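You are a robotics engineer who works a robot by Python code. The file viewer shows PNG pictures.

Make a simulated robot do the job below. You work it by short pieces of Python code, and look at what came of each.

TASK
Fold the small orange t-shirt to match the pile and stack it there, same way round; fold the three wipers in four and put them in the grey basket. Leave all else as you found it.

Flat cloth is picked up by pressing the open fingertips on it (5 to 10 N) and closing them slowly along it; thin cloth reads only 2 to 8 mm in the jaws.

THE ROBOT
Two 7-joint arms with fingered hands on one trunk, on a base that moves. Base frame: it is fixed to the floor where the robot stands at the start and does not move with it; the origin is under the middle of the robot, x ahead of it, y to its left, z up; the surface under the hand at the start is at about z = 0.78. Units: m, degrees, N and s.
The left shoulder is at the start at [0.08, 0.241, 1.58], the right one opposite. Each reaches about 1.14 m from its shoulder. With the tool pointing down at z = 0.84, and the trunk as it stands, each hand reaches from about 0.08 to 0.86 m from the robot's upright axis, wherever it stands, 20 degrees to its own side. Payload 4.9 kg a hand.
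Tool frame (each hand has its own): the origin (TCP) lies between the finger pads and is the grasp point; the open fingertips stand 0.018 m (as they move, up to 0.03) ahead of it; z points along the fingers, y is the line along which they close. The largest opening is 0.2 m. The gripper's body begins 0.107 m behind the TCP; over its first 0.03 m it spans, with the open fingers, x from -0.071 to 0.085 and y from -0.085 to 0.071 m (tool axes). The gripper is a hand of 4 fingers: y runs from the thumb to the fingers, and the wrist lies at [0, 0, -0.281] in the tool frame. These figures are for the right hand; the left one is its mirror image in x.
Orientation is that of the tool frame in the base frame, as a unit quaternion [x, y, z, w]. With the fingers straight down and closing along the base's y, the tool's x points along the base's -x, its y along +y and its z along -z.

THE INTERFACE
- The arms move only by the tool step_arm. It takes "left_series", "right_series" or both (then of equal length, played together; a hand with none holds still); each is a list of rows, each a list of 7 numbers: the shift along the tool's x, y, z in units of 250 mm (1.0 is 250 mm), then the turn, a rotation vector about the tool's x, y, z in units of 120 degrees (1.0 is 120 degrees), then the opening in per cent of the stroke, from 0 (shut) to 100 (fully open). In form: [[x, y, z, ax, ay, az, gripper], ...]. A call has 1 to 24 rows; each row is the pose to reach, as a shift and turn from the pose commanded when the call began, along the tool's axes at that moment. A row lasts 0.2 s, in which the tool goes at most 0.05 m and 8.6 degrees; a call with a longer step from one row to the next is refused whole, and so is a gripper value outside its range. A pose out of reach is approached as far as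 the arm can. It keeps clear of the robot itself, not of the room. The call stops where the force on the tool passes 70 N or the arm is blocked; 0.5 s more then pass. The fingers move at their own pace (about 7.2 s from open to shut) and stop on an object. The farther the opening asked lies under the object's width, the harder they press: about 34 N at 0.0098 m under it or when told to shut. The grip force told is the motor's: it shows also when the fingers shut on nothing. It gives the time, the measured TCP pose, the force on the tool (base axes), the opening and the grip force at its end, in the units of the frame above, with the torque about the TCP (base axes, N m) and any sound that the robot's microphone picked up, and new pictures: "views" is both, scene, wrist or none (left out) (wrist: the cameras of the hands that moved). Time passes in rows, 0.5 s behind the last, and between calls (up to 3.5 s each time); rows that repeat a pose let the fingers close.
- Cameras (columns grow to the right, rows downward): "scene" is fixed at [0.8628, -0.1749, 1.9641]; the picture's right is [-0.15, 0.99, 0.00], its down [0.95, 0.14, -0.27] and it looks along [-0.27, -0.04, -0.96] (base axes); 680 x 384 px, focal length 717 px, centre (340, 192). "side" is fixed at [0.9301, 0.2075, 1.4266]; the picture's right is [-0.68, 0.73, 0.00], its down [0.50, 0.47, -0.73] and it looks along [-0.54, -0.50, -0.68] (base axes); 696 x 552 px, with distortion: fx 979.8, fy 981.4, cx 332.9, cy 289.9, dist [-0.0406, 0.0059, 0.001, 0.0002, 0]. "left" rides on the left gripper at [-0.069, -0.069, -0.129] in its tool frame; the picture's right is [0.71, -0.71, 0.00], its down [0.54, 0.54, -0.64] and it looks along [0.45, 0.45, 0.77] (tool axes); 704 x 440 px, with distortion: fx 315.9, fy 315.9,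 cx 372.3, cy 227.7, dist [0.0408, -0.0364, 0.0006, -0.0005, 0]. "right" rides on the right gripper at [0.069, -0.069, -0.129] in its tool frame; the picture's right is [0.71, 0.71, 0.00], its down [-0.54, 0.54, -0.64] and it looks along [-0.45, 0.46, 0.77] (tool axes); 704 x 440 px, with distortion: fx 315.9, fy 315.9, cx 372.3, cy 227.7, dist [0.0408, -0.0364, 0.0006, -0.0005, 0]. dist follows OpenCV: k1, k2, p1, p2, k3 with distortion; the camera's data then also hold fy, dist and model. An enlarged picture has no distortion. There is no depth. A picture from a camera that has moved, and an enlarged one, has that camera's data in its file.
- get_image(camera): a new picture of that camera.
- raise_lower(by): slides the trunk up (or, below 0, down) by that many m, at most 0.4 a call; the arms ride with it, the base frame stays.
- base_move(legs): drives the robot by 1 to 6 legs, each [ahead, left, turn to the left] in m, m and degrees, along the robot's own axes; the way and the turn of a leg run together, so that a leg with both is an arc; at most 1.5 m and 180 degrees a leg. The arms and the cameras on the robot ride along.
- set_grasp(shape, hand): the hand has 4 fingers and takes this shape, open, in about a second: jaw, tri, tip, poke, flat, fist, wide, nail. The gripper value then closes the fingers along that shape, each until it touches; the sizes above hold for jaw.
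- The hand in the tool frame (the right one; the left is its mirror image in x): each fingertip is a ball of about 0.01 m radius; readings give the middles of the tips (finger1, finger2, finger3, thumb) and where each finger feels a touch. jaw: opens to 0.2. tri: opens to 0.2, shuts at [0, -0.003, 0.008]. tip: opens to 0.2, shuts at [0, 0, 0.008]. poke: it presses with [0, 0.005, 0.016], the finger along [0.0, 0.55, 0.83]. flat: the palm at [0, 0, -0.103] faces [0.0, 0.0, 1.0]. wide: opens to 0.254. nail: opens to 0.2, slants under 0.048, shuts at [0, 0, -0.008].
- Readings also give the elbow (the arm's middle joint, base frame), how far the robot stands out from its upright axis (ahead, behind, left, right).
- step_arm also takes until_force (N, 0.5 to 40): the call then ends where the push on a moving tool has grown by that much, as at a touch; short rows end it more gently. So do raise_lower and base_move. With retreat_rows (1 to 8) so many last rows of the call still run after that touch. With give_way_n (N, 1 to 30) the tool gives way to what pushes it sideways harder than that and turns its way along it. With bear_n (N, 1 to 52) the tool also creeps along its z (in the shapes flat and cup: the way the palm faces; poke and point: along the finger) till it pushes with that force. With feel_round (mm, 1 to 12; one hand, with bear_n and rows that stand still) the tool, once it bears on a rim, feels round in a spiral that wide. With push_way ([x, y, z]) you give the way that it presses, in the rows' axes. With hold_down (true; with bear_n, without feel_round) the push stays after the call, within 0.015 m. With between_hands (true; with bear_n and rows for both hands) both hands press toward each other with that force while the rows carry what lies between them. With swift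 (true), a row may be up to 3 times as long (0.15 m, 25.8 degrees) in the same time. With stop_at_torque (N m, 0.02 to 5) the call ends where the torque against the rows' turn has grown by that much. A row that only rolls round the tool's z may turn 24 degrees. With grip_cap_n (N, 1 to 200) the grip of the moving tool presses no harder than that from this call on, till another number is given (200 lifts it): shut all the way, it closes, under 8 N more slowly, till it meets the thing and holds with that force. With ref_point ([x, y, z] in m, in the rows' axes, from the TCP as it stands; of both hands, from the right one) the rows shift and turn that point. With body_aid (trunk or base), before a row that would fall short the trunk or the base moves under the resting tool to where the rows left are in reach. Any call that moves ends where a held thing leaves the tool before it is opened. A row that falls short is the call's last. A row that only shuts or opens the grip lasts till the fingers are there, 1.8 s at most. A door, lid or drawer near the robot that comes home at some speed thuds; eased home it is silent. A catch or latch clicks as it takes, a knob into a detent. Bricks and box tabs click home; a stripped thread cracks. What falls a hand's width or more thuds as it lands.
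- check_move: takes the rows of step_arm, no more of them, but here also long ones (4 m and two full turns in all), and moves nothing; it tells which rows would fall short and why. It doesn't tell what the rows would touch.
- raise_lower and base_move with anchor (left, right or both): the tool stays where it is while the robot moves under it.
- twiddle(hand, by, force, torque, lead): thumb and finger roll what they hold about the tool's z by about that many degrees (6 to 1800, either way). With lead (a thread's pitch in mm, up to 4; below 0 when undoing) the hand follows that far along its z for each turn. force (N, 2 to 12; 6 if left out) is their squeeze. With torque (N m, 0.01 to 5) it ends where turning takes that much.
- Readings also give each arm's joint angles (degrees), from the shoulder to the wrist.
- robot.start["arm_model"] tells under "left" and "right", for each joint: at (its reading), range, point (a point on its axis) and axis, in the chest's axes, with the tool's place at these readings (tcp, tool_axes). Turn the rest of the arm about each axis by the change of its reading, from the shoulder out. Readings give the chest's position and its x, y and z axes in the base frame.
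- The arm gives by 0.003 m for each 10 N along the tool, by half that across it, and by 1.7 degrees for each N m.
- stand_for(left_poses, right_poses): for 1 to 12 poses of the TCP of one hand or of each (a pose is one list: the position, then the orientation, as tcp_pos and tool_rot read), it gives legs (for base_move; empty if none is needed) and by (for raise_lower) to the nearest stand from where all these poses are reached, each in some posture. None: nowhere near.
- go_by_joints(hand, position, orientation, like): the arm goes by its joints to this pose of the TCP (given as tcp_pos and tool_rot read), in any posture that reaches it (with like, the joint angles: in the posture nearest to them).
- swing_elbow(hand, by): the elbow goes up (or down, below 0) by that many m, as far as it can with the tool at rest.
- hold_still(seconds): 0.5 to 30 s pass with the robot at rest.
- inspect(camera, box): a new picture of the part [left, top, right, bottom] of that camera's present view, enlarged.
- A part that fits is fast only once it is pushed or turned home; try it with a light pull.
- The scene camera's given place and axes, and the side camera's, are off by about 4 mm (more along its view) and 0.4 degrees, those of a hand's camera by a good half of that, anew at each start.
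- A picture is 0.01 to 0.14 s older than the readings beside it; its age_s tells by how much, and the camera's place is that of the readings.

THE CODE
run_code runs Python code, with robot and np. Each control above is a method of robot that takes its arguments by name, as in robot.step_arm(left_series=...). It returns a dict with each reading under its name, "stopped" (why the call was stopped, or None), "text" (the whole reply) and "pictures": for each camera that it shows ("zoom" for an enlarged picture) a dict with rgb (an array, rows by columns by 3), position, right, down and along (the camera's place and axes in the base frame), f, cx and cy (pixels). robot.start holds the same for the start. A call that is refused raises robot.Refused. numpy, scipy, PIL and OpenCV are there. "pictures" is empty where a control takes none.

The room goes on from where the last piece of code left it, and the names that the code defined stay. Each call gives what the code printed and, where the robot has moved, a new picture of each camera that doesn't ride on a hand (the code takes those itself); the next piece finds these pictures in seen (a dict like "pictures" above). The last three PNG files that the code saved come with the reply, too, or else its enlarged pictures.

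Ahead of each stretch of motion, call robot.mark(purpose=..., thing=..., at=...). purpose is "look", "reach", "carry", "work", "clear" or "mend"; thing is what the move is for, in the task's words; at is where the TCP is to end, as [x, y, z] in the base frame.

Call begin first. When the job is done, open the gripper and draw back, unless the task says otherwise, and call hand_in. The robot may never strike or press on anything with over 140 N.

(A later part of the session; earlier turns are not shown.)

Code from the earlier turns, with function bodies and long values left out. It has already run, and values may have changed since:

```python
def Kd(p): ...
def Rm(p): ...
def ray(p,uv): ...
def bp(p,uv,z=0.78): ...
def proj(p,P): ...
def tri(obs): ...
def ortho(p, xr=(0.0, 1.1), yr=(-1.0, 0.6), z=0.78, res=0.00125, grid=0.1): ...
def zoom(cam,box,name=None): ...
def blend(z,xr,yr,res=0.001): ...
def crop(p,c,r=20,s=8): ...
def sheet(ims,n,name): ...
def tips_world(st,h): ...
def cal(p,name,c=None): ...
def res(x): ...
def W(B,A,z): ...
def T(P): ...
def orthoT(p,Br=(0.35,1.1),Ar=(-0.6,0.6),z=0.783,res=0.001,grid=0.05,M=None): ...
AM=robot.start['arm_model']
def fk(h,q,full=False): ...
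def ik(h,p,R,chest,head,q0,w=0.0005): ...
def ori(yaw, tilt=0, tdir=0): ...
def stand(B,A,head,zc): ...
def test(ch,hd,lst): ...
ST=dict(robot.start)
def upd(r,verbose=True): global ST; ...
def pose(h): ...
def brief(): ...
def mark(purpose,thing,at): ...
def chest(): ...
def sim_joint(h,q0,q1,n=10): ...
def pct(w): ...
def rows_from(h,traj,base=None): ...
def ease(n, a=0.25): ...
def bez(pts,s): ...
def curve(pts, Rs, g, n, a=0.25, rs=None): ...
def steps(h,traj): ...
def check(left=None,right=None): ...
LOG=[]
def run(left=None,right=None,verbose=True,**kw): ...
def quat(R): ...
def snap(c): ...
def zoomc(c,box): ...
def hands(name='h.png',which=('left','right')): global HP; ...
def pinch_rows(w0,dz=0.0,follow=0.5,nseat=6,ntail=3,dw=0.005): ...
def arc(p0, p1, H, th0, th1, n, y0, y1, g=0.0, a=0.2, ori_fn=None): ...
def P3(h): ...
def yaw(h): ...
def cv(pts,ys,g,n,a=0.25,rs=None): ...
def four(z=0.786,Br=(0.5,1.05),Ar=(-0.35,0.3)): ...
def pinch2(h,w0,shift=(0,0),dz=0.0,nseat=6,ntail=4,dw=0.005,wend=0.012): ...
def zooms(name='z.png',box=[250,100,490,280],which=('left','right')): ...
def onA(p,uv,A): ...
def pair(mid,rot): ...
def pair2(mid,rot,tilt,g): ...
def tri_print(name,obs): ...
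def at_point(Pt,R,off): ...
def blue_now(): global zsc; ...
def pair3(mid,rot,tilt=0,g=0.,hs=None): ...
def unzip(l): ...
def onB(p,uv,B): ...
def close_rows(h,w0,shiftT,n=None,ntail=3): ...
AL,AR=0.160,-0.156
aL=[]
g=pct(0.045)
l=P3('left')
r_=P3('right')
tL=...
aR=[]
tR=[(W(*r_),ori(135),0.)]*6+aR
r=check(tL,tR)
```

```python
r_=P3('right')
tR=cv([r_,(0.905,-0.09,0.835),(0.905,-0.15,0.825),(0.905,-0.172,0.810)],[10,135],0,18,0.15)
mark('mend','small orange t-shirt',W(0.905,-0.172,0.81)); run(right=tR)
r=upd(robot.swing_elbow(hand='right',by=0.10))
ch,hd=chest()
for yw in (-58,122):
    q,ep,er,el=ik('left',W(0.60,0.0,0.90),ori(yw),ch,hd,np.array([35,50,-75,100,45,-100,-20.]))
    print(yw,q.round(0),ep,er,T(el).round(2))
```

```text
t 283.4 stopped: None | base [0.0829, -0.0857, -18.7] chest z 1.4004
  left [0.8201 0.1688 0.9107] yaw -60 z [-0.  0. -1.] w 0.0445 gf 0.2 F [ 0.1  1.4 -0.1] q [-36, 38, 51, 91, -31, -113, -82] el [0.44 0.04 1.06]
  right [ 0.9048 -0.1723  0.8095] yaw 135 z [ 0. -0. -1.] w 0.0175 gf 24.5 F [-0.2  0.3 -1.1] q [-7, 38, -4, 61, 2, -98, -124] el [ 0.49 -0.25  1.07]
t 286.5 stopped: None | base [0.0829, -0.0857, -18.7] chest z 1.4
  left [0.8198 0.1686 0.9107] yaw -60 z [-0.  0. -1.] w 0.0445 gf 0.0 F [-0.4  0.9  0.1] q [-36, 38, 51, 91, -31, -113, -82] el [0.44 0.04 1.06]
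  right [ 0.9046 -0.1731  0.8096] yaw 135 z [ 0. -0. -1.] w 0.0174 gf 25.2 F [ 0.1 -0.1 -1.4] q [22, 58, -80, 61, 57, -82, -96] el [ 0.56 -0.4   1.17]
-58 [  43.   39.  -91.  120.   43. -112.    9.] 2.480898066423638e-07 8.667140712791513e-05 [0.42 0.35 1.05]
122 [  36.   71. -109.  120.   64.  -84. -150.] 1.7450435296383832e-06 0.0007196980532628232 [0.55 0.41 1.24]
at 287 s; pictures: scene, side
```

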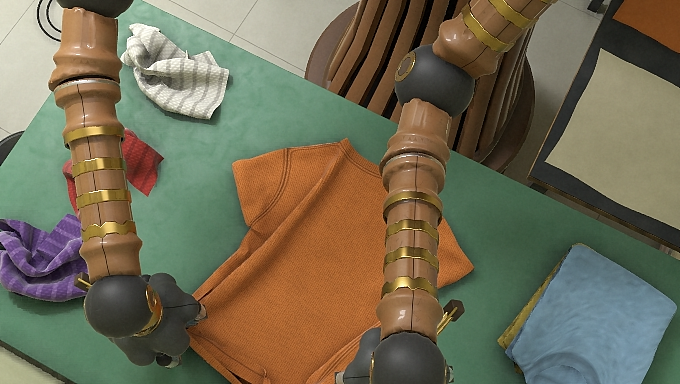

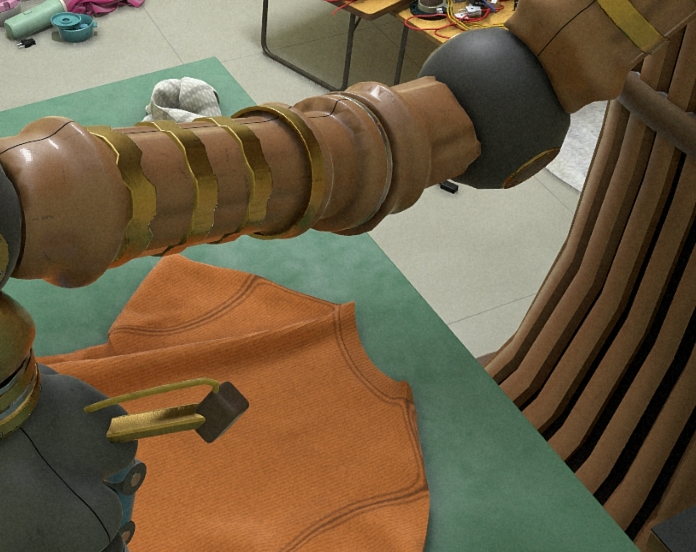

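```python
import inspect as _ins
brief()
four(0.785,(0.40,1.05),(-0.35,0.35))
```

```text
t 286.5 stopped: None | base [0.0829, -0.0857, -18.7] chest z 1.4
  left [0.8198 0.1686 0.9107] yaw -60 z [-0.  0. -1.] w 0.0445 gf 0.0 F [-0.4  0.9  0.1] q [-36, 38, 51, 91, -31, -113, -82] el [0.44 0.04 1.06]
  right [ 0.9046 -0.1731  0.8096] yaw 135 z [ 0. -0. -1.] w 0.0174 gf 25.2 F [ 0.1 -0.1 -1.4] q [22, 58, -80, 61, 57, -82, -96] el [ 0.56 -0.4   1.17]
at 287 s; pictures: o1.png
```

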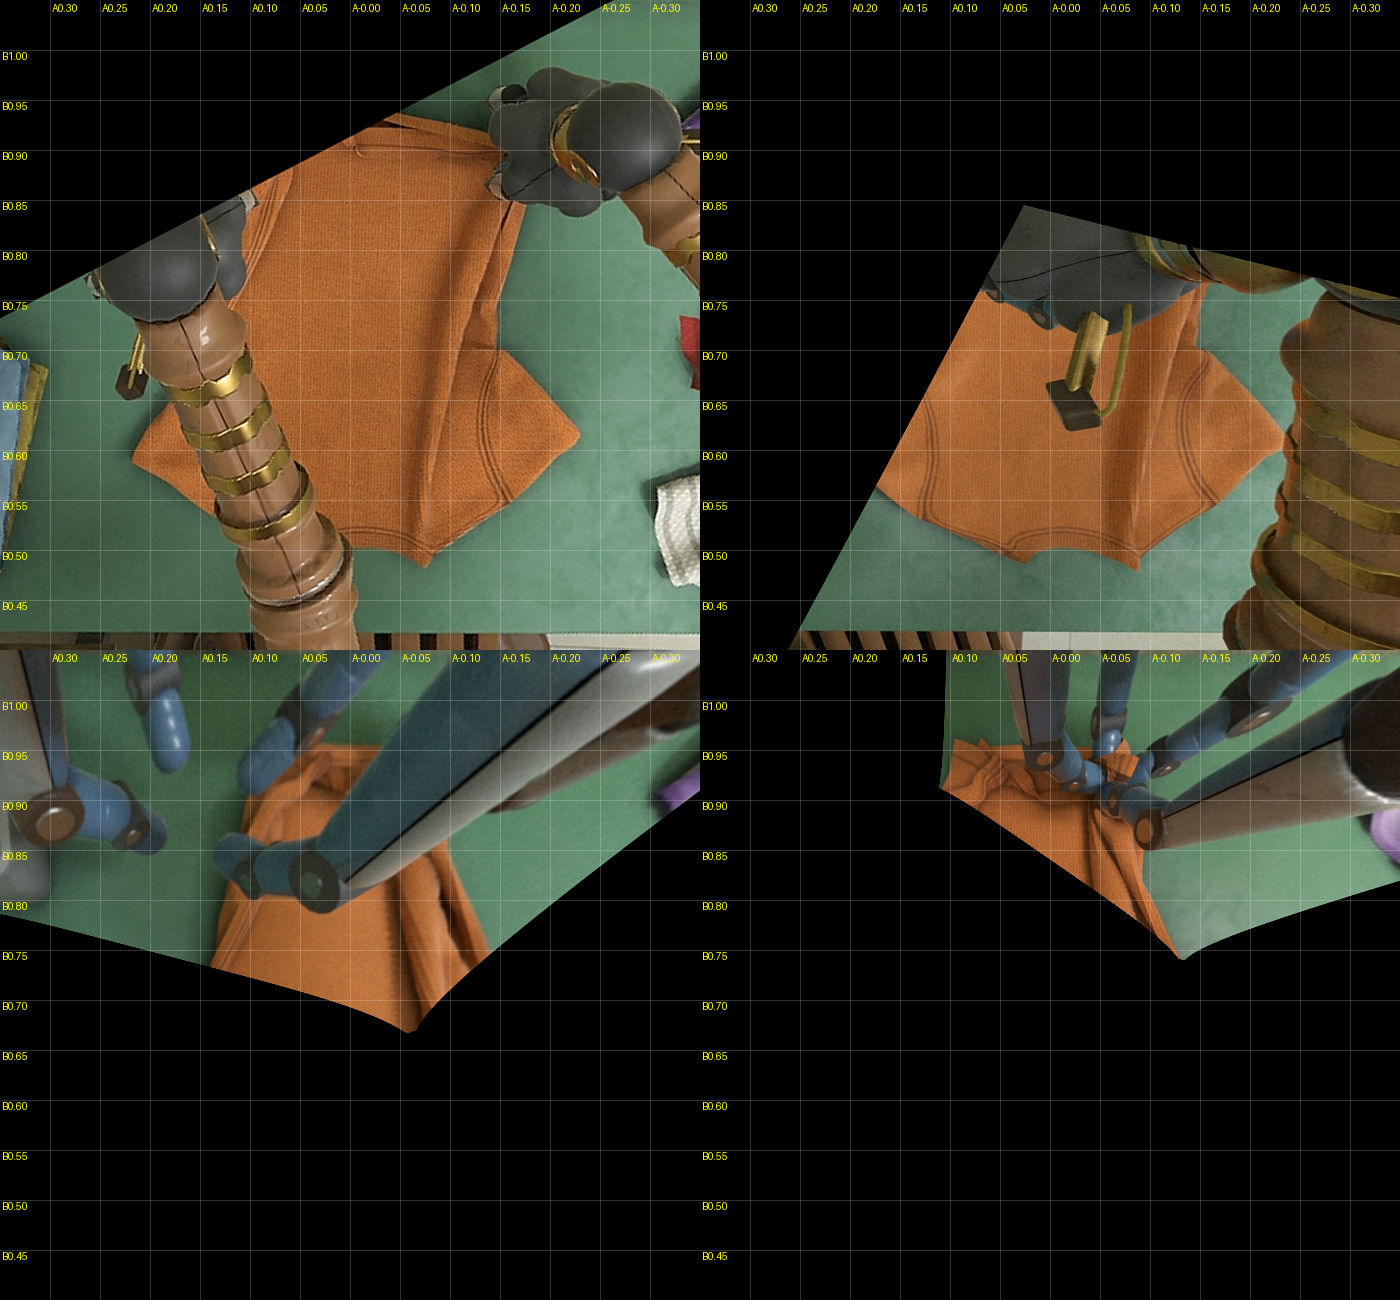

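```python
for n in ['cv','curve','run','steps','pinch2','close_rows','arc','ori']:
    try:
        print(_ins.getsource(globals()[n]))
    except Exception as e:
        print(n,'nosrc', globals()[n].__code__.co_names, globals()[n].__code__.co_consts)
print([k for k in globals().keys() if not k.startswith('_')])
from PIL import Image
a=snap('scene'); b=snap('side')
Image.fromarray(a['rgb']).resize((1360,768),Image.LANCZOS).save('s1.png')
Image.fromarray(b['rgb']).resize((1044,828),Image.LANCZOS).save('s2.png')
hands()
```

```text
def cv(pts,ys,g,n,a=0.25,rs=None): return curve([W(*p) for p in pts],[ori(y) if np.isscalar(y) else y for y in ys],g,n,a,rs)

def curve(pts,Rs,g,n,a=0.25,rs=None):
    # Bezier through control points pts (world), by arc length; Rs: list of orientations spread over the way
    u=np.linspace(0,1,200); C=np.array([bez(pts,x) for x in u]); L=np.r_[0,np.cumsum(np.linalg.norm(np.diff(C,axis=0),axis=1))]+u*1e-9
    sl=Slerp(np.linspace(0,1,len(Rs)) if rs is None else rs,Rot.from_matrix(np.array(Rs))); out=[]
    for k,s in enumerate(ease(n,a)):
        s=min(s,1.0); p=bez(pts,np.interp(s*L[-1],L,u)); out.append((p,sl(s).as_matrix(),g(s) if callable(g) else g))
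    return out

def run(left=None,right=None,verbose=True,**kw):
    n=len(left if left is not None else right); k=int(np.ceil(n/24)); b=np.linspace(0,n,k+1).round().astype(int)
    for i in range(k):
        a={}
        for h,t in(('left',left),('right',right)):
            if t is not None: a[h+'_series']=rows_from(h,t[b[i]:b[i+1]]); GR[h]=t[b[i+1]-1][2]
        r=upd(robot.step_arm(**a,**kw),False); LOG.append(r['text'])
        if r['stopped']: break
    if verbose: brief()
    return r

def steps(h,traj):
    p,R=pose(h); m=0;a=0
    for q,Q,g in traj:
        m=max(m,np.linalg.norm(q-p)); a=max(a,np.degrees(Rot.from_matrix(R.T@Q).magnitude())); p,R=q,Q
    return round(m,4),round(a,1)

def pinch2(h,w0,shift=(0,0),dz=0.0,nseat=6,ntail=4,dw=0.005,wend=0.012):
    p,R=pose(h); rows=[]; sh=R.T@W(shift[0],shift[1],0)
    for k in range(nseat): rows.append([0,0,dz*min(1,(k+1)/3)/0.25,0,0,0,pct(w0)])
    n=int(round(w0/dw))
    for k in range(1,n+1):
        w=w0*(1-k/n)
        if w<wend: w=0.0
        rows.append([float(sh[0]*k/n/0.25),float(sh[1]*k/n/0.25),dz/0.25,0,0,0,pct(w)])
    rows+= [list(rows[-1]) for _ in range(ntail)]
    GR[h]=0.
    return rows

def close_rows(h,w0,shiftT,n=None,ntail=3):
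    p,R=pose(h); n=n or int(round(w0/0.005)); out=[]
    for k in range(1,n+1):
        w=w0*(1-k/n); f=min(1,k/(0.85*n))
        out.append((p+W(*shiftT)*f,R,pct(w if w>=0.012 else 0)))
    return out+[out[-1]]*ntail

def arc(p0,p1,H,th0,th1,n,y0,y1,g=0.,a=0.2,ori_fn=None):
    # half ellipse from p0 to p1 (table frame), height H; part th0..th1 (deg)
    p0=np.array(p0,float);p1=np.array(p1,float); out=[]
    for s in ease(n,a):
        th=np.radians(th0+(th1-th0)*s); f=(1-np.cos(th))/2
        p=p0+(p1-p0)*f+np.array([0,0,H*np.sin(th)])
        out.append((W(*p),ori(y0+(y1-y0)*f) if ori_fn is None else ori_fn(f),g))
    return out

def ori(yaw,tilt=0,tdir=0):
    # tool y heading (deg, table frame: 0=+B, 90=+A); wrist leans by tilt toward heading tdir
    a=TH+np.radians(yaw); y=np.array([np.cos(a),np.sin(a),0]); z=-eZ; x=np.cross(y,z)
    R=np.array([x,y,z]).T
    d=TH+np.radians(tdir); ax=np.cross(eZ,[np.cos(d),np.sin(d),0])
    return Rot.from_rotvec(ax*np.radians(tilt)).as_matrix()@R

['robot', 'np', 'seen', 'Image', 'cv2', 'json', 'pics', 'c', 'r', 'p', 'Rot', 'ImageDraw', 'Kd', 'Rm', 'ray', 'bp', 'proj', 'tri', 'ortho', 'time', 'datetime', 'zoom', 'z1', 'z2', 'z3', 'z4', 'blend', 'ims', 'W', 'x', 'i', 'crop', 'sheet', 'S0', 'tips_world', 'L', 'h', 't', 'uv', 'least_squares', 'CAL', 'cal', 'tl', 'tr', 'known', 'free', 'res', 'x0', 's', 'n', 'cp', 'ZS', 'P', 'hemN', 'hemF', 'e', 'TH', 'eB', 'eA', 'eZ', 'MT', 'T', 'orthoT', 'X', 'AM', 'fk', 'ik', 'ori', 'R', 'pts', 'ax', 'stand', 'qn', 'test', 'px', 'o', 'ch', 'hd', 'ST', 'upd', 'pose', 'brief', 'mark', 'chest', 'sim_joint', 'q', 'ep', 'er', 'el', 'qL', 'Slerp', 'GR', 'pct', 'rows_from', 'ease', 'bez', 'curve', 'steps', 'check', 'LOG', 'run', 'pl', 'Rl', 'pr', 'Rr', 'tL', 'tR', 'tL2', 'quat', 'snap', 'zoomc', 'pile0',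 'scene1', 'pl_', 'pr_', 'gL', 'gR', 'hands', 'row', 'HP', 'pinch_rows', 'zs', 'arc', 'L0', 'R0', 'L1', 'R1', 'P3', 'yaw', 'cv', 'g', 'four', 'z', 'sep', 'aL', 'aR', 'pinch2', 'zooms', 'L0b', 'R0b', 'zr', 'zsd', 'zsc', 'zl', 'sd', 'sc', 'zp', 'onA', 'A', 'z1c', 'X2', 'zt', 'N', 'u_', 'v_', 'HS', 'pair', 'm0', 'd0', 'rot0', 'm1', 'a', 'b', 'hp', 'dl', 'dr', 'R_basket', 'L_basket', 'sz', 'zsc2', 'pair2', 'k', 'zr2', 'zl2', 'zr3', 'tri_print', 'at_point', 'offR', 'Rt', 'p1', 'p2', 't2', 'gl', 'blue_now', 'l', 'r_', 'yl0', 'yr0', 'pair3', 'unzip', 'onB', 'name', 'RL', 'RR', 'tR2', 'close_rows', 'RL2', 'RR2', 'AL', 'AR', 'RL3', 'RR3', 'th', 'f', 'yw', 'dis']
at 287 s; pictures: s1.png, s2.png, h.png
```

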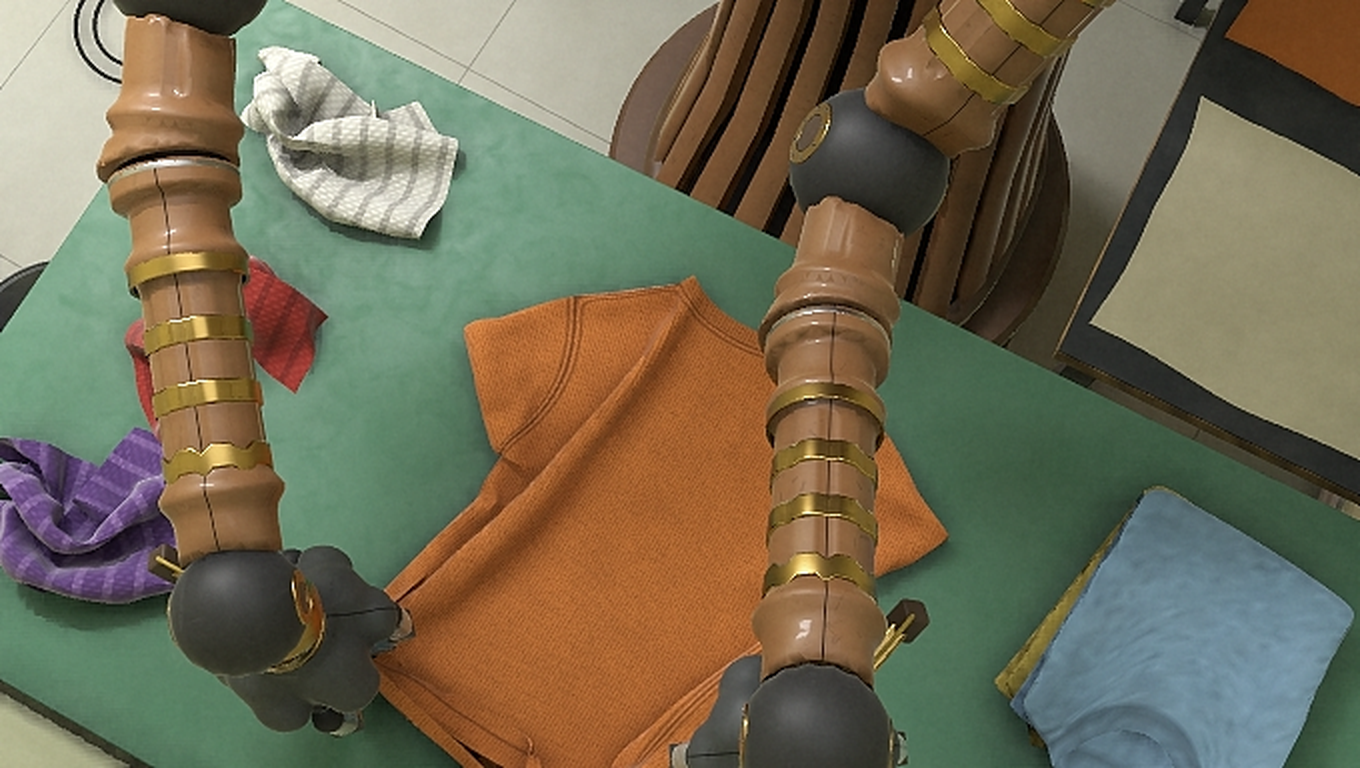

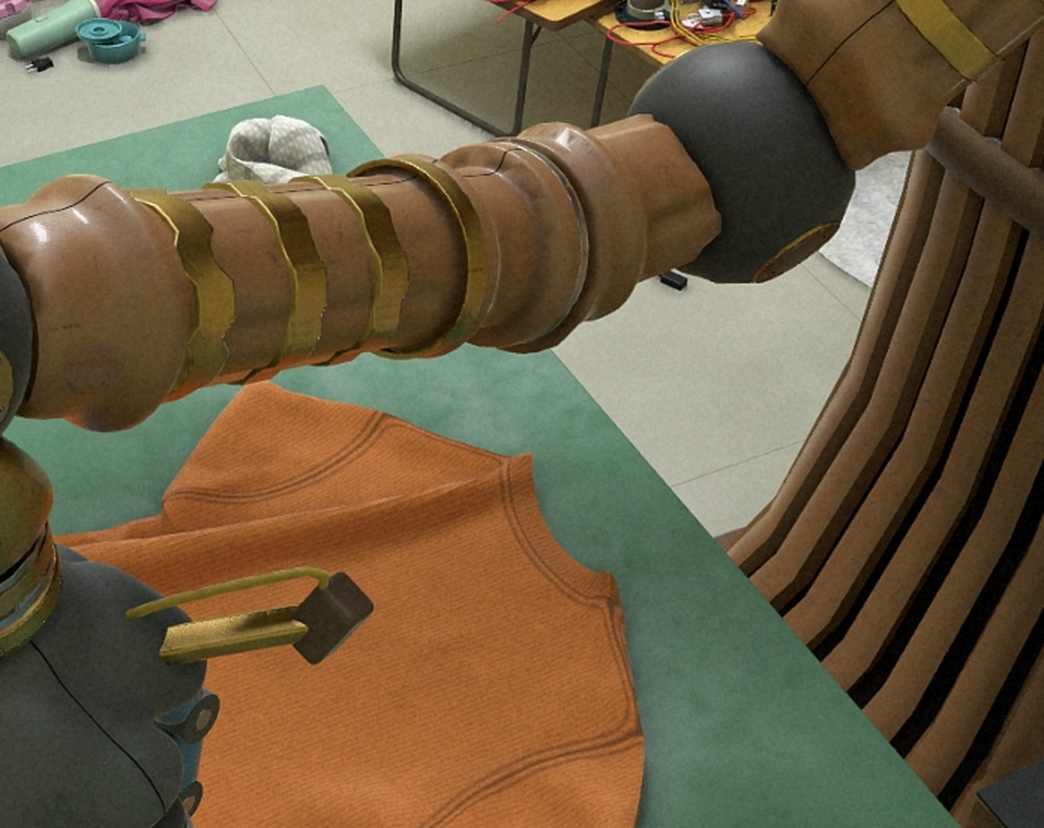

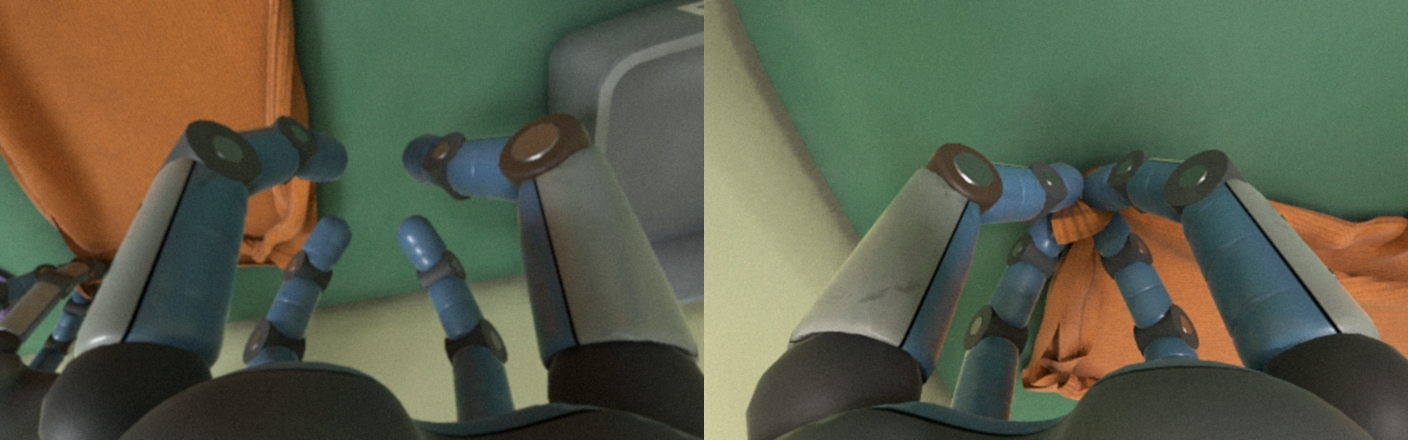

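```python
print(AM['left']['range'])
cp_,hd_=chest()
for p,y in[((0.68,0.06,0.93),-58),((0.60,-0.18,0.80),-58),((0.585,-0.21,0.81),-58),((0.59,-0.1,0.90),-58),((0.59,-0.01,0.815),-58)]:
    q,ep,er,el=ik('left',W(*p),ori(y),cp_,hd_,np.array([43,39,-91,120,43,-112,9.]))
    print('L',p,y,q.round(),round(ep,4),round(er,1),T(el).round(2))
for p,y in[((0.905,-0.19,0.81),135),((0.905,-0.11,0.87),200),((0.905,-0.045,0.815),265)]:
    q0=np.array([22,58,-80,61,57,-82,-96.]) if y==135 else q
    q,ep,er,el=ik('right',W(*p),ori(y),cp_,hd_,q0)
    print('R',p,y,q.round(),round(ep,4),round(er,1),T(el).round(2))
```

```text
[[-107.0, 107.0], [-66.0, 124.0], [-147.0, 147.0], [2.0, 147.0], [-164.0, 164.0], [-115.0, 115.0], [-172.0, 172.0]]
L (0.68, 0.06, 0.93) -58 [  44.   45.  -83.  113.   49. -111.    1.] 0.0 0.0 [0.45 0.38 1.09]
L (0.6, -0.18, 0.8) -58 [ 13.  39. -84.  96.  39. -98.  18.] 0.0 0.0 [0.47 0.21 1.05]
L (0.585, -0.21, 0.81) -58 [  8.  40. -83.  95.  40. -99.  21.] 0.0 0.0 [0.48 0.19 1.06]
L (0.59, -0.1, 0.9) -58 [  25.   40.  -84.  113.   43. -111.   18.] 0.0 0.0 [0.47 0.28 1.06]
L (0.59, -0.01, 0.815) -58 [  47.   36. -100.  113.   37. -103.    7.] 0.0 0.0 [0.39 0.35 1.04]
R (0.905, -0.19, 0.81) 135 [ 23.  58. -80.  60.  58. -82. -98.] 0.0 0.0 [ 0.56 -0.4   1.17]
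R (0.905, -0.11, 0.87) 200 [  17.   75. -101.   62.   81.  -73. -152.] 0.0 0.0 [ 0.61 -0.38  1.28]
R (0.905, -0.045, 0.815) 265 [   2.   93. -144.   77.   81.  -33. -169.] 0.0225 20.1 [ 0.64 -0.28  1.39]
at 287 s; pictures: none, as the robot has not moved
```

```python
print(len(LOG))
for t_ in LOG[-9:]:
    print(t_[:700].replace('\n',' | ')); print('---')
q=np.array([22,58,-80,61,57,-82,-96.])
for p,y in[((0.905,-0.19,0.81),135),((0.905,-0.11,0.87),70),((0.905,-0.045,0.815),0)]:
    q,ep,er,el=ik('right',W(*p),ori(y),cp_,hd_,q)
    print('R',p,y,q.round(),round(ep,4),round(er,1),T(el).round(2))
```

```text
48
time: 227.7 | left_tcp_pos: [0.3708, 0.0165, 0.8004] | left_tool_rot: [0.735, -0.459, 0.487, -0.109] | left_wrist_force: [0.0, 3.2, 1.0] | left_wrist_torque: [-0.31, 0.33, -0.36] | left_gripper_width: 0.0499 | left_gripper_force: 0.0 | left_shape: jaw | left_fingertips: [[-0.0355, -0.0006, 0.0088], [0.0002, 0.0348, 0.0078], [0.0354, -0.0003, 0.0081], [0.0007, -0.0344, 0.0075]] | left_joint angles: [-1.2, -37.1, -5.9, 104.2, -41.8, -9.6, -93.8] | left_elbow: [-0.185, 0.26, 1.139] | right_tcp_pos: [0.2806, -0.2454, 0.8017] | right_tool_rot: [-0.197, 0.845, -0.265, 0.42] | right_wrist_force: [0.2, -1.1, 0.7] | right_wrist_torque: [0.16, 0.26, 0.19] | right_gripper_width: 0.0489 | right_gripper_force: 0.0 | right_shape: jaw | righ
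---
time: 233.2 | left_tcp_pos: [0.4244, -0.0072, 0.7714] | left_tool_rot: [0.693, -0.435, 0.56, -0.132] | left_wrist_force: [1.1, 3.4, 0.7] | left_wrist_torque: [-0.36, 0.41, -0.5] | left_gripper_width: 0.0595 | left_gripper_force: 0.0 | left_shape: jaw | left_fingertips: [[-0.0395, -0.0001, 0.008], [0.0004, 0.0398, 0.008], [0.0379, -0.0003, 0.0072], [-0.0002, -0.0399, 0.0077]] | left_joint angles: [-23.2, -27.5, 1.4, 88.2, -110.3, -21.6, -15.4] | left_elbow: [-0.086, 0.298, 1.105] | right_tcp_pos: [0.3368, -0.2638, 0.7733] | right_tool_rot: [-0.183, 0.798, -0.302, 0.489] | right_wrist_force: [0.0, 0.0, -1.3] | right_wrist_torque: [-0.04, -0.06, 0.04] | right_gripper_width: 0.0583 | right_gripper_force: 0.1 | right_shape: jaw | r
---
time: 236.2 | left_tcp_pos: [0.4142, -0.003, 0.7789] | left_tool_rot: [0.693, -0.435, 0.56, -0.132] | left_wrist_force: [1.2, 2.4, -0.7] | left_mean force: [1.29, 2.37, -0.7] | left_wrist_torque: [-0.39, 0.04, -0.64] | left_gripper_width: 0.0268 | left_gripper_force: 25.3 | left_shape: jaw | left_fingertips: [[-0.0095, -0.0033, 0.0003], [-0.0002, 0.012, 0.0017], [0.0131, -0.0012, 0.003], [-0.0007, -0.0139, 0.0034]] | left_joint angles: [-22.5, -29.1, 0.7, 90.3, -109.6, -21.6, -16.5] | left_elbow: [-0.096, 0.303, 1.11] | right_tcp_pos: [0.3267, -0.2595, 0.7799] | right_tool_rot: [-0.183, 0.797, -0.302, 0.489] | right_wrist_force: [0.8, -1.4, 1.4] | right_mean force: [0.77, -1.41, 1.25] | right_wrist_torque: [0.16, 0.04, 0.1
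---
time: 245.2 | left_tcp_pos: [0.4294, 0.0156, 1.05] | left_tool_rot: [0.784, -0.49, 0.372, -0.085] | left_wrist_force: [-2.1, -2.6, -1.2] | left_wrist_torque: [-0.26, -0.19, -0.12] | left_gripper_width: 0.0268 | left_gripper_force: 25.1 | left_shape: jaw | left_fingertips: [[-0.0095, -0.0033, 0.0003], [-0.0002, 0.012, 0.0017], [0.0131, -0.0012, 0.003], [-0.0007, -0.0139, 0.0034]] | left_joint angles: [-43.2, -29.9, 23.6, 143.1, -7.2, -74.1, -109.0] | left_elbow: [-0.035, 0.359, 1.114] | right_tcp_pos: [0.3254, -0.2841, 1.0496] | right_tool_rot: [-0.21, 0.9, -0.203, 0.323] | right_wrist_force: [1.3, 4.0, -0.7] | right_wrist_torque: [-0.03, 0.04, -0.12] | right_gripper_width: 0.0177 | right_gripper_force: 24.5 | right_shape: ja
---
time: 253.7 | left_tcp_pos: [0.3878, 0.0347, 1.3016] | left_tool_rot: [0.82, -0.511, 0.253, -0.055] | left_wrist_force: [0.9, -1.0, 0.9] | left_wrist_torque: [-0.26, 0.48, -0.09] | left_gripper_width: 0.0267 | left_gripper_force: 25.1 | left_shape: jaw | left_fingertips: [[-0.009, -0.0022, 0.0015], [-0.0002, 0.012, 0.0017], [0.0131, -0.0012, 0.003], [-0.0006, -0.0148, 0.0029]] | left_joint angles: [-42.7, -26.5, 26.3, 144.8, 1.1, -92.2, -113.1] | left_elbow: [-0.024, 0.338, 1.374] | right_tcp_pos: [0.2846, -0.2634, 1.301] | right_tool_rot: [-0.217, 0.941, -0.136, 0.22] | right_wrist_force: [1.3, 2.2, -1.3] | right_wrist_torque: [0.25, 0.08, 0.3] | right_gripper_width: 0.0177 | right_gripper_force: 24.5 | right_shape: jaw | rig
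---
time: 264.6 | left_tcp_pos: [0.7048, -0.0743, 0.8198] | left_tool_rot: [0.847, -0.531, 0.0, -0.002] | left_wrist_force: [-3.6, -1.4, 0.2] | left_wrist_torque: [-0.45, -0.38, 0.09] | left_gripper_width: 0.0267 | left_gripper_force: 25.3 | left_shape: jaw | left_fingertips: [[-0.009, -0.0022, 0.0015], [-0.0002, 0.012, 0.0017], [0.0131, -0.0012, 0.003], [-0.0003, -0.0143, 0.0034]] | left_joint angles: [-22.1, 39.6, 36.0, 66.0, -22.5, -98.7, -146.3] | left_elbow: [0.291, -0.001, 1.077] | right_tcp_pos: [0.6017, -0.3741, 0.8194] | right_tool_rot: [-0.224, 0.975, 0.0, 0.002] | right_wrist_force: [-0.2, 3.9, -0.2] | right_wrist_torque: [-0.14, -0.11, -0.03] | right_gripper_width: 0.0177 | right_gripper_force: 25.3 | right_shape: ja
---
time: 273.3 | left_tcp_pos: [0.8691, -0.2522, 0.8124] | left_tool_rot: [0.789, 0.614, 0.001, 0.001] | left_wrist_force: [0.2, 0.8, -0.5] | left_wrist_torque: [-0.24, 0.12, -0.02] | left_gripper_width: 0.0266 | left_gripper_force: 24.5 | left_shape: jaw | left_fingertips: [[-0.0093, -0.0028, 0.0007], [-0.0002, 0.012, 0.0017], [0.0131, -0.0012, 0.003], [-0.0003, -0.0143, 0.0034]] | left_joint angles: [-38.4, 50.0, 60.6, 59.4, -41.8, -89.3, -5.7] | left_elbow: [0.458, -0.161, 1.129] | right_tcp_pos: [0.8074, -0.4414, 0.8091] | right_tool_rot: [-0.225, 0.974, 0.0, 0.002] | right_wrist_force: [-0.4, -1.3, -1.2] | right_wrist_torque: [0.13, -0.04, 0.25] | right_gripper_width: 0.0177 | right_gripper_force: 25.3 | right_shape: jaw | r
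---
time: 279.3 | left_tcp_pos: [0.8305, -0.1069, 0.9106] | left_tool_rot: [0.995, 0.098, -0.001, -0.002] | left_wrist_force: [0.5, 1.3, -0.1] | left_wrist_torque: [-0.22, 0.07, 0.06] | left_gripper_width: 0.0445 | left_gripper_force: 0.0 | left_shape: jaw | left_fingertips: [[-0.0319, 0.0003, 0.0084], [0.0003, 0.0318, 0.0072], [0.0322, -0.0003, 0.0084], [0.0009, -0.0336, 0.0076]] | left_joint angles: [-36.0, 37.9, 50.7, 90.6, -31.2, -113.2, -81.6] | left_elbow: [0.432, -0.1041, 1.064] | right_tcp_pos: [0.8451, -0.3412, 0.8125] | right_tool_rot: [0.759, 0.651, -0.002, -0.003] | right_wrist_force: [-1.3, -0.8, 1.1] | right_wrist_torque: [0.25, 0.06, 0.16] | right_gripper_width: 0.0175 | right_gripper_force: 25.1 | right_shape: ja
---
time: 283.4 | left_tcp_pos: [0.8304, -0.1074, 0.9107] | left_tool_rot: [0.995, 0.098, -0.001, -0.002] | left_wrist_force: [0.6, 1.3, -0.1] | left_wrist_torque: [-0.22, 0.09, 0.07] | left_gripper_width: 0.0445 | left_gripper_force: 0.2 | left_shape: jaw | left_fingertips: [[-0.0319, 0.0003, 0.0084], [0.0003, 0.0318, 0.0072], [0.0322, -0.0003, 0.0084], [0.0009, -0.0336, 0.0076]] | left_joint angles: [-36.0, 37.9, 50.7, 90.6, -31.2, -113.3, -81.7] | left_elbow: [0.432, -0.105, 1.064] | right_tcp_pos: [0.7994, -0.4575, 0.8095] | right_tool_rot: [-0.223, 0.975, -0.002, 0.0] | right_wrist_force: [-0.1, 0.4, -1.1] | right_wrist_torque: [0.12, 0.31, 0.3] | right_gripper_width: 0.0175 | right_gripper_force: 24.5 | right_shape: jaw | ri
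---
R (0.905, -0.19, 0.81) 135 [ 23.  58. -80.  60.  58. -82. -98.] 0.0 0.0 [ 0.56 -0.4   1.17]
R (0.905, -0.11, 0.87) 70 [ 15.  57. -68.  62.  51. -91. -30.] 0.0 0.0 [ 0.57 -0.35  1.17]
R (0.905, -0.045, 0.815) 0 [  2.  53. -56.  49.  41. -87.  37.] 0.0 0.0 [ 0.56 -0.27  1.15]
at 287 s; pictures: none, as the robot has not moved
```

```python
tgt=(0.600,-0.178,0.812)
mark('reach','orange t-shirt (right sleeve)',W(*tgt))
r=upd(robot.go_by_joints(hand='left',position=W(0.68,0.04,0.92).tolist(),orientation=quat(ori(-58)),like=[44,45,-83,113,49,-111,1]),False); brief()
if not r['stopped']:
    r=upd(robot.set_grasp(shape='tip',hand='left'),False)
    tL=cv([P3('left'),(0.62,-0.12,0.92),(0.600,-0.178,0.88),(0.600,-0.178,0.83)],[yaw('left'),-58],lambda s:pct(0.05),22)
    r=check(left=tL)
    if 'every row' in r['text']: run(left=tL)
four(0.785,(0.40,0.9),(-0.35,0.2))
```

```text
t 293.1 stopped: None | base [0.0829, -0.0857, -18.7] chest z 1.4007
  left [0.6799 0.0398 0.9199] yaw -58 z [ 0.01 -0.   -1.  ] w 0.0445 gf 0.1 F [1.5 0.8 1.3] q [42, 53, -90, 112, 54, -104, 8] el [0.47 0.4  1.13]
  right [ 0.9044 -0.1723  0.8097] yaw 135 z [ 0. -0. -1.] w 0.0174 gf 25.4 F [-0.6 -0.4 -0.6] q [22, 59, -81, 61, 58, -82, -96] el [ 0.56 -0.4   1.17]
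left max step (np.float64(0.015), np.float64(0.3))
every row is in reach
left fingertips at the last pose, as now bent (base frame): [[0.368, -0.395, 0.842], [0.532, -0.469, 0.821], [0.638, -0.333, 0.833], [0.484, -0.254, 0.823]]
t 299.8 stopped: None | base [0.0829, -0.0857, -18.7] chest z 1.4001
  left [ 0.5986 -0.1774  0.8302] yaw -58 z [-0.01 -0.   -1.  ] w 0.0499 gf 0.0 F [0.6 1.1 1.5] q [14, 51, -94, 100, 51, -93, 27] el [0.53 0.23 1.12]
  right [ 0.9044 -0.173   0.8096] yaw 135 z [ 0. -0. -1.] w 0.0174 gf 25.5 F [-0.2 -0.4 -1.1] q [22, 59, -81, 61, 58, -82, -96] el [ 0.56 -0.4   1.17]
at 300 s; pictures: scene, side, o1.png
```

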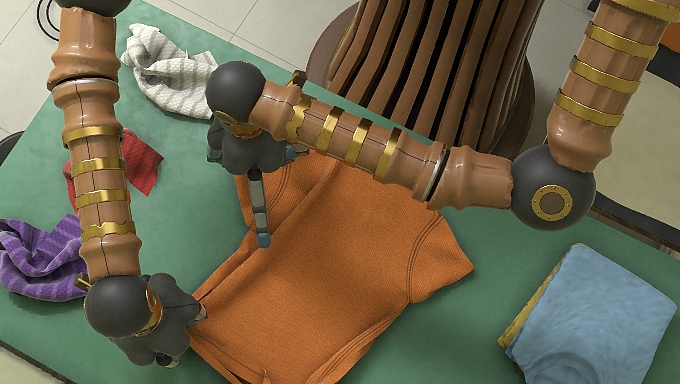

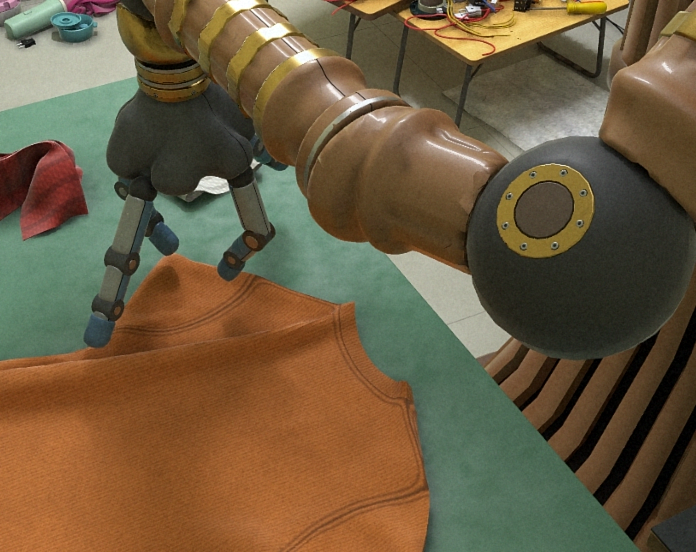

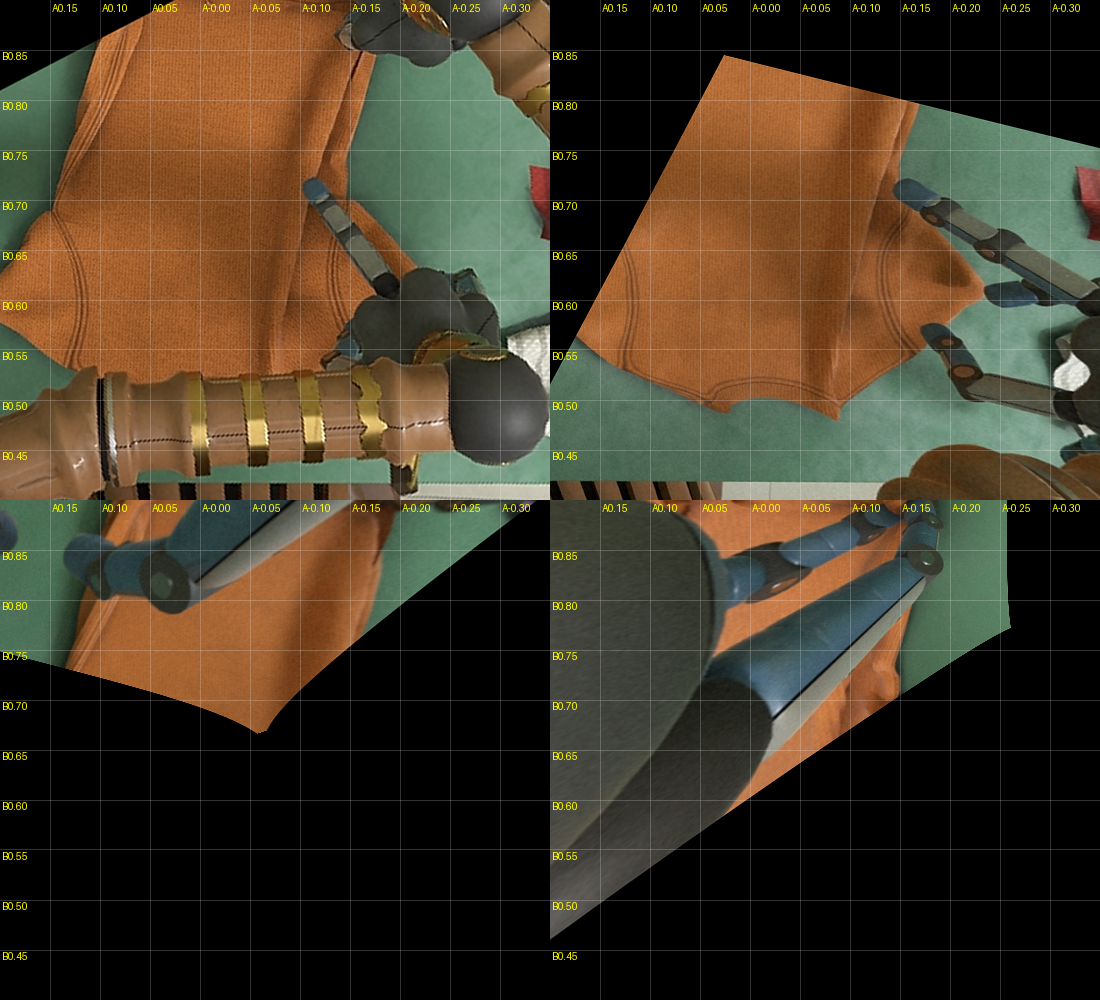

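```python
hands()
o=orthoT(HP['left'],(0.48,0.80),(-0.30,0.0),0.785,0.0004,0.02)
im=o if isinstance(o,Image.Image) else Image.fromarray(o)
im.save('o2.png')
print([T(x).round(3) for x in tips_world(ST,'left')])
```

```text
[array([ 0.476, -0.253,  0.842]), array([ 0.616, -0.206,  0.822]), array([ 0.718, -0.103,  0.838]), array([ 0.58 , -0.148,  0.822])]
at 300 s; pictures: h.png, o2.png
```

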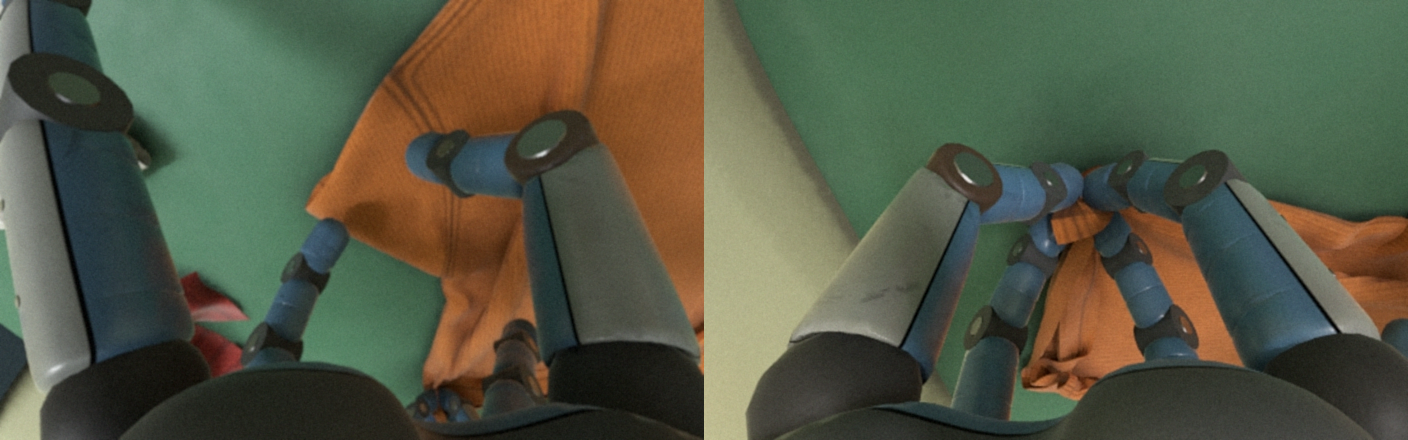

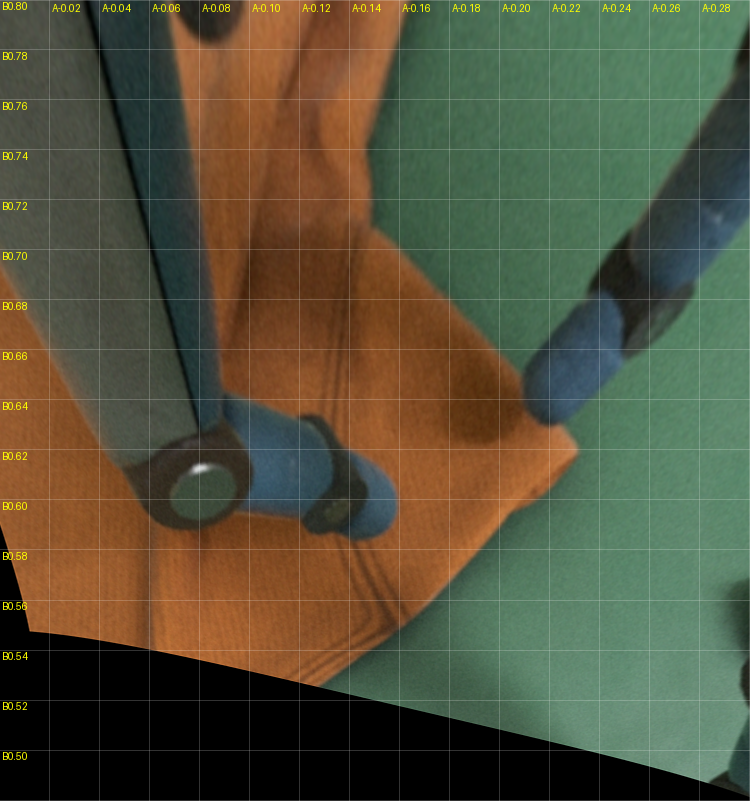

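```python
mark('reach','orange t-shirt (right sleeve)',W(0.598,-0.177,0.80))
p=P3('left')
rows=pinch2('left',0.05,shift=(-0.006,0.006),dz=0.026,nseat=8)
r=upd(robot.step_arm(left_series=rows,bear_n=8)); LOG.append(r['text'])
hands(); four(0.785,(0.40,0.9),(-0.35,0.2))
```

```text
t 307.6 stopped: None | base [0.0829, -0.0857, -18.7] chest z 1.4001
  left [ 0.5936 -0.1713  0.7963] yaw -58 z [ 0.  0. -1.] w 0.0169 gf 25.3 F [ 2.6 -0.3  7.3] q [15, 49, -96, 98, 48, -91, 26] el [0.52 0.24 1.1 ]
  right [ 0.9043 -0.173   0.8097] yaw 135 z [ 0. -0. -1.] w 0.0174 gf 25.1 F [-0.2 -0.3 -1.1] q [22, 59, -81, 61, 58, -82, -96] el [ 0.56 -0.4   1.17]
at 309 s; pictures: scene, side, h.png, o1.png
```

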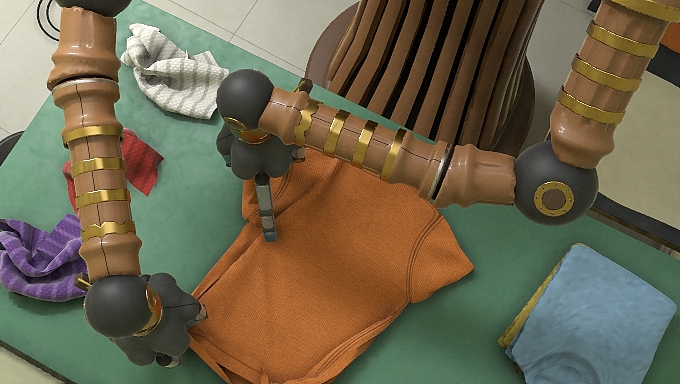

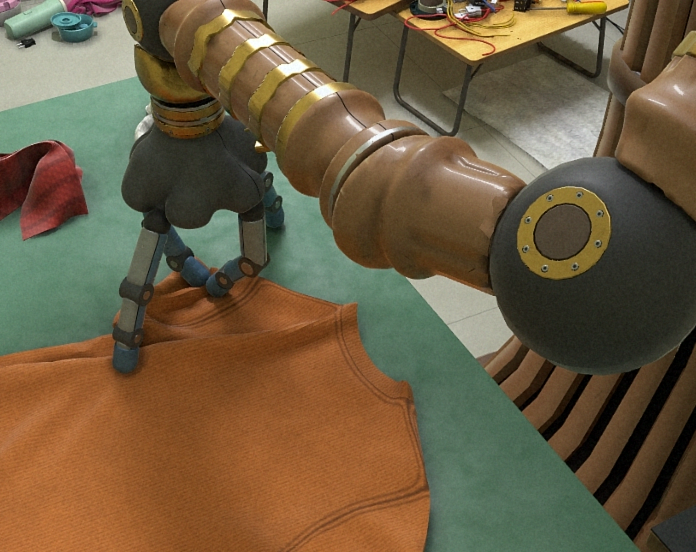

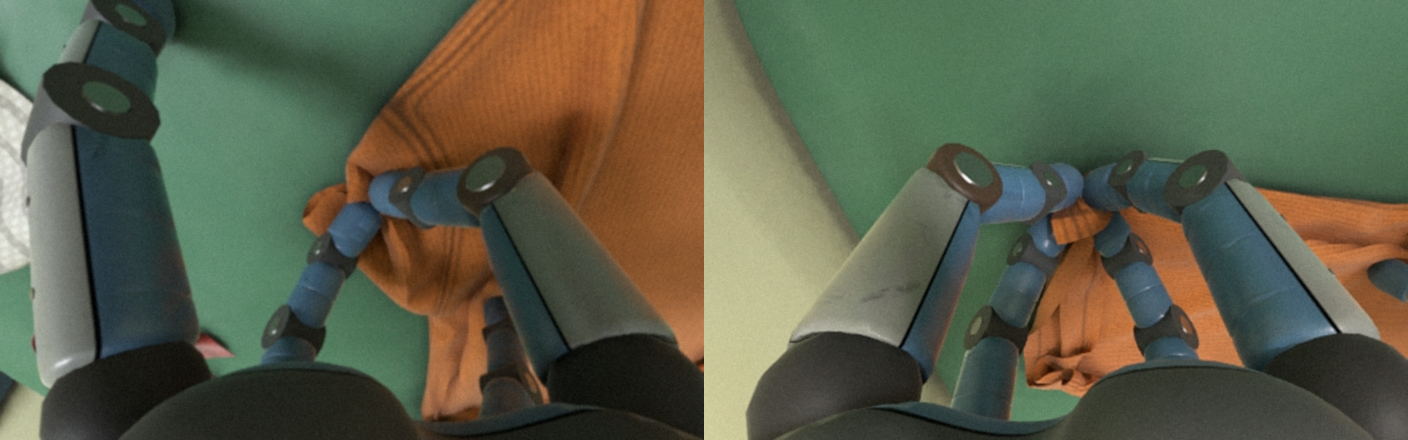

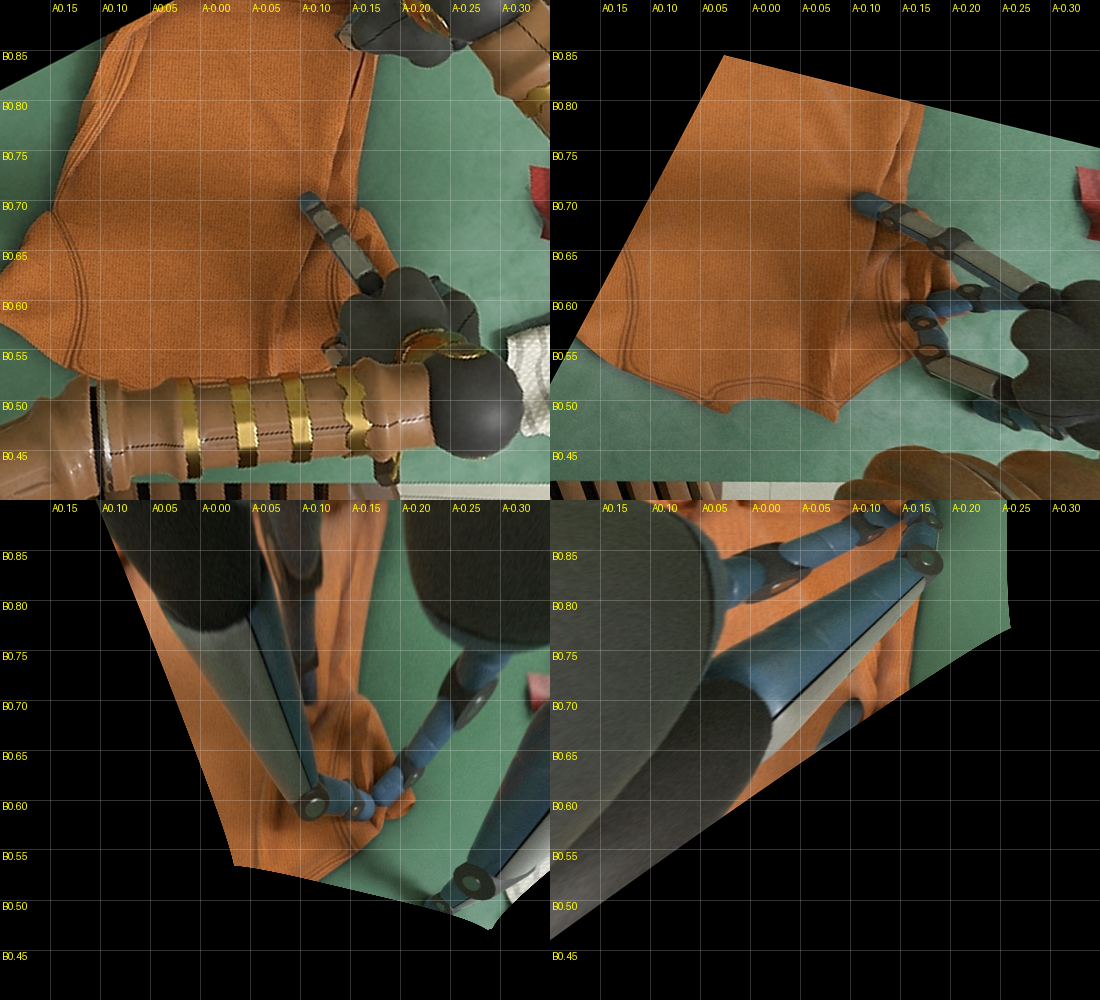

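```python
mark('work','orange t-shirt (fold right side in)',W(0.582,-0.105,0.875))
n=14
tL=cv([P3('left'),(0.585,-0.19,0.815),(0.578,-0.20,0.84),(0.580,-0.15,0.878),(0.582,-0.105,0.877)],[-58,-58],0.,n)
tR=cv([P3('right'),(0.905,-0.18,0.815),(0.906,-0.18,0.835),(0.906,-0.145,0.865),(0.906,-0.108,0.864)],[135,125,72],0.,n,rs=[0,0.3,1])
r=check(tL,tR)
if 'every row' in r['text'] and steps('right',tR)[1]<8.6: run(tL,tR)
hands(); four(0.785,(0.40,1.0),(-0.35,0.25))
```

```text
left max step (np.float64(0.0119), np.float64(0.3))
right max step (np.float64(0.0085), np.float64(6.6))
every row is in reach
left fingertips at the last pose, as now bent (base frame): [[0.403, -0.315, 0.868], [0.518, -0.297, 0.871], [0.635, -0.262, 0.87], [0.513, -0.279, 0.87]]
right fingertips at the last pose, as now bent (base frame): [[0.814, -0.389, 0.859], [0.828, -0.388, 0.86], [0.832, -0.406, 0.858], [0.814, -0.407, 0.859]]
t 313.1 stopped: None | base [0.0829, -0.0857, -18.7] chest z 1.4013
  left [ 0.5812 -0.1047  0.8738] yaw -58 z [-0.01 -0.   -1.  ] w 0.0168 gf 24.9 F [ 0.4 -0.4  1. ] q [26, 51, -96, 112, 52, -99, 28] el [0.51 0.3  1.12]
  right [ 0.9057 -0.1075  0.864 ] yaw 72 z [ 0.  0. -1.] w 0.0174 gf 24.7 F [ 0.1 -0.9 -1.8] q [15, 57, -70, 62, 52, -90, -31] el [ 0.57 -0.36  1.17]
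at 313 s; pictures: scene, side, h.png, o1.png
```

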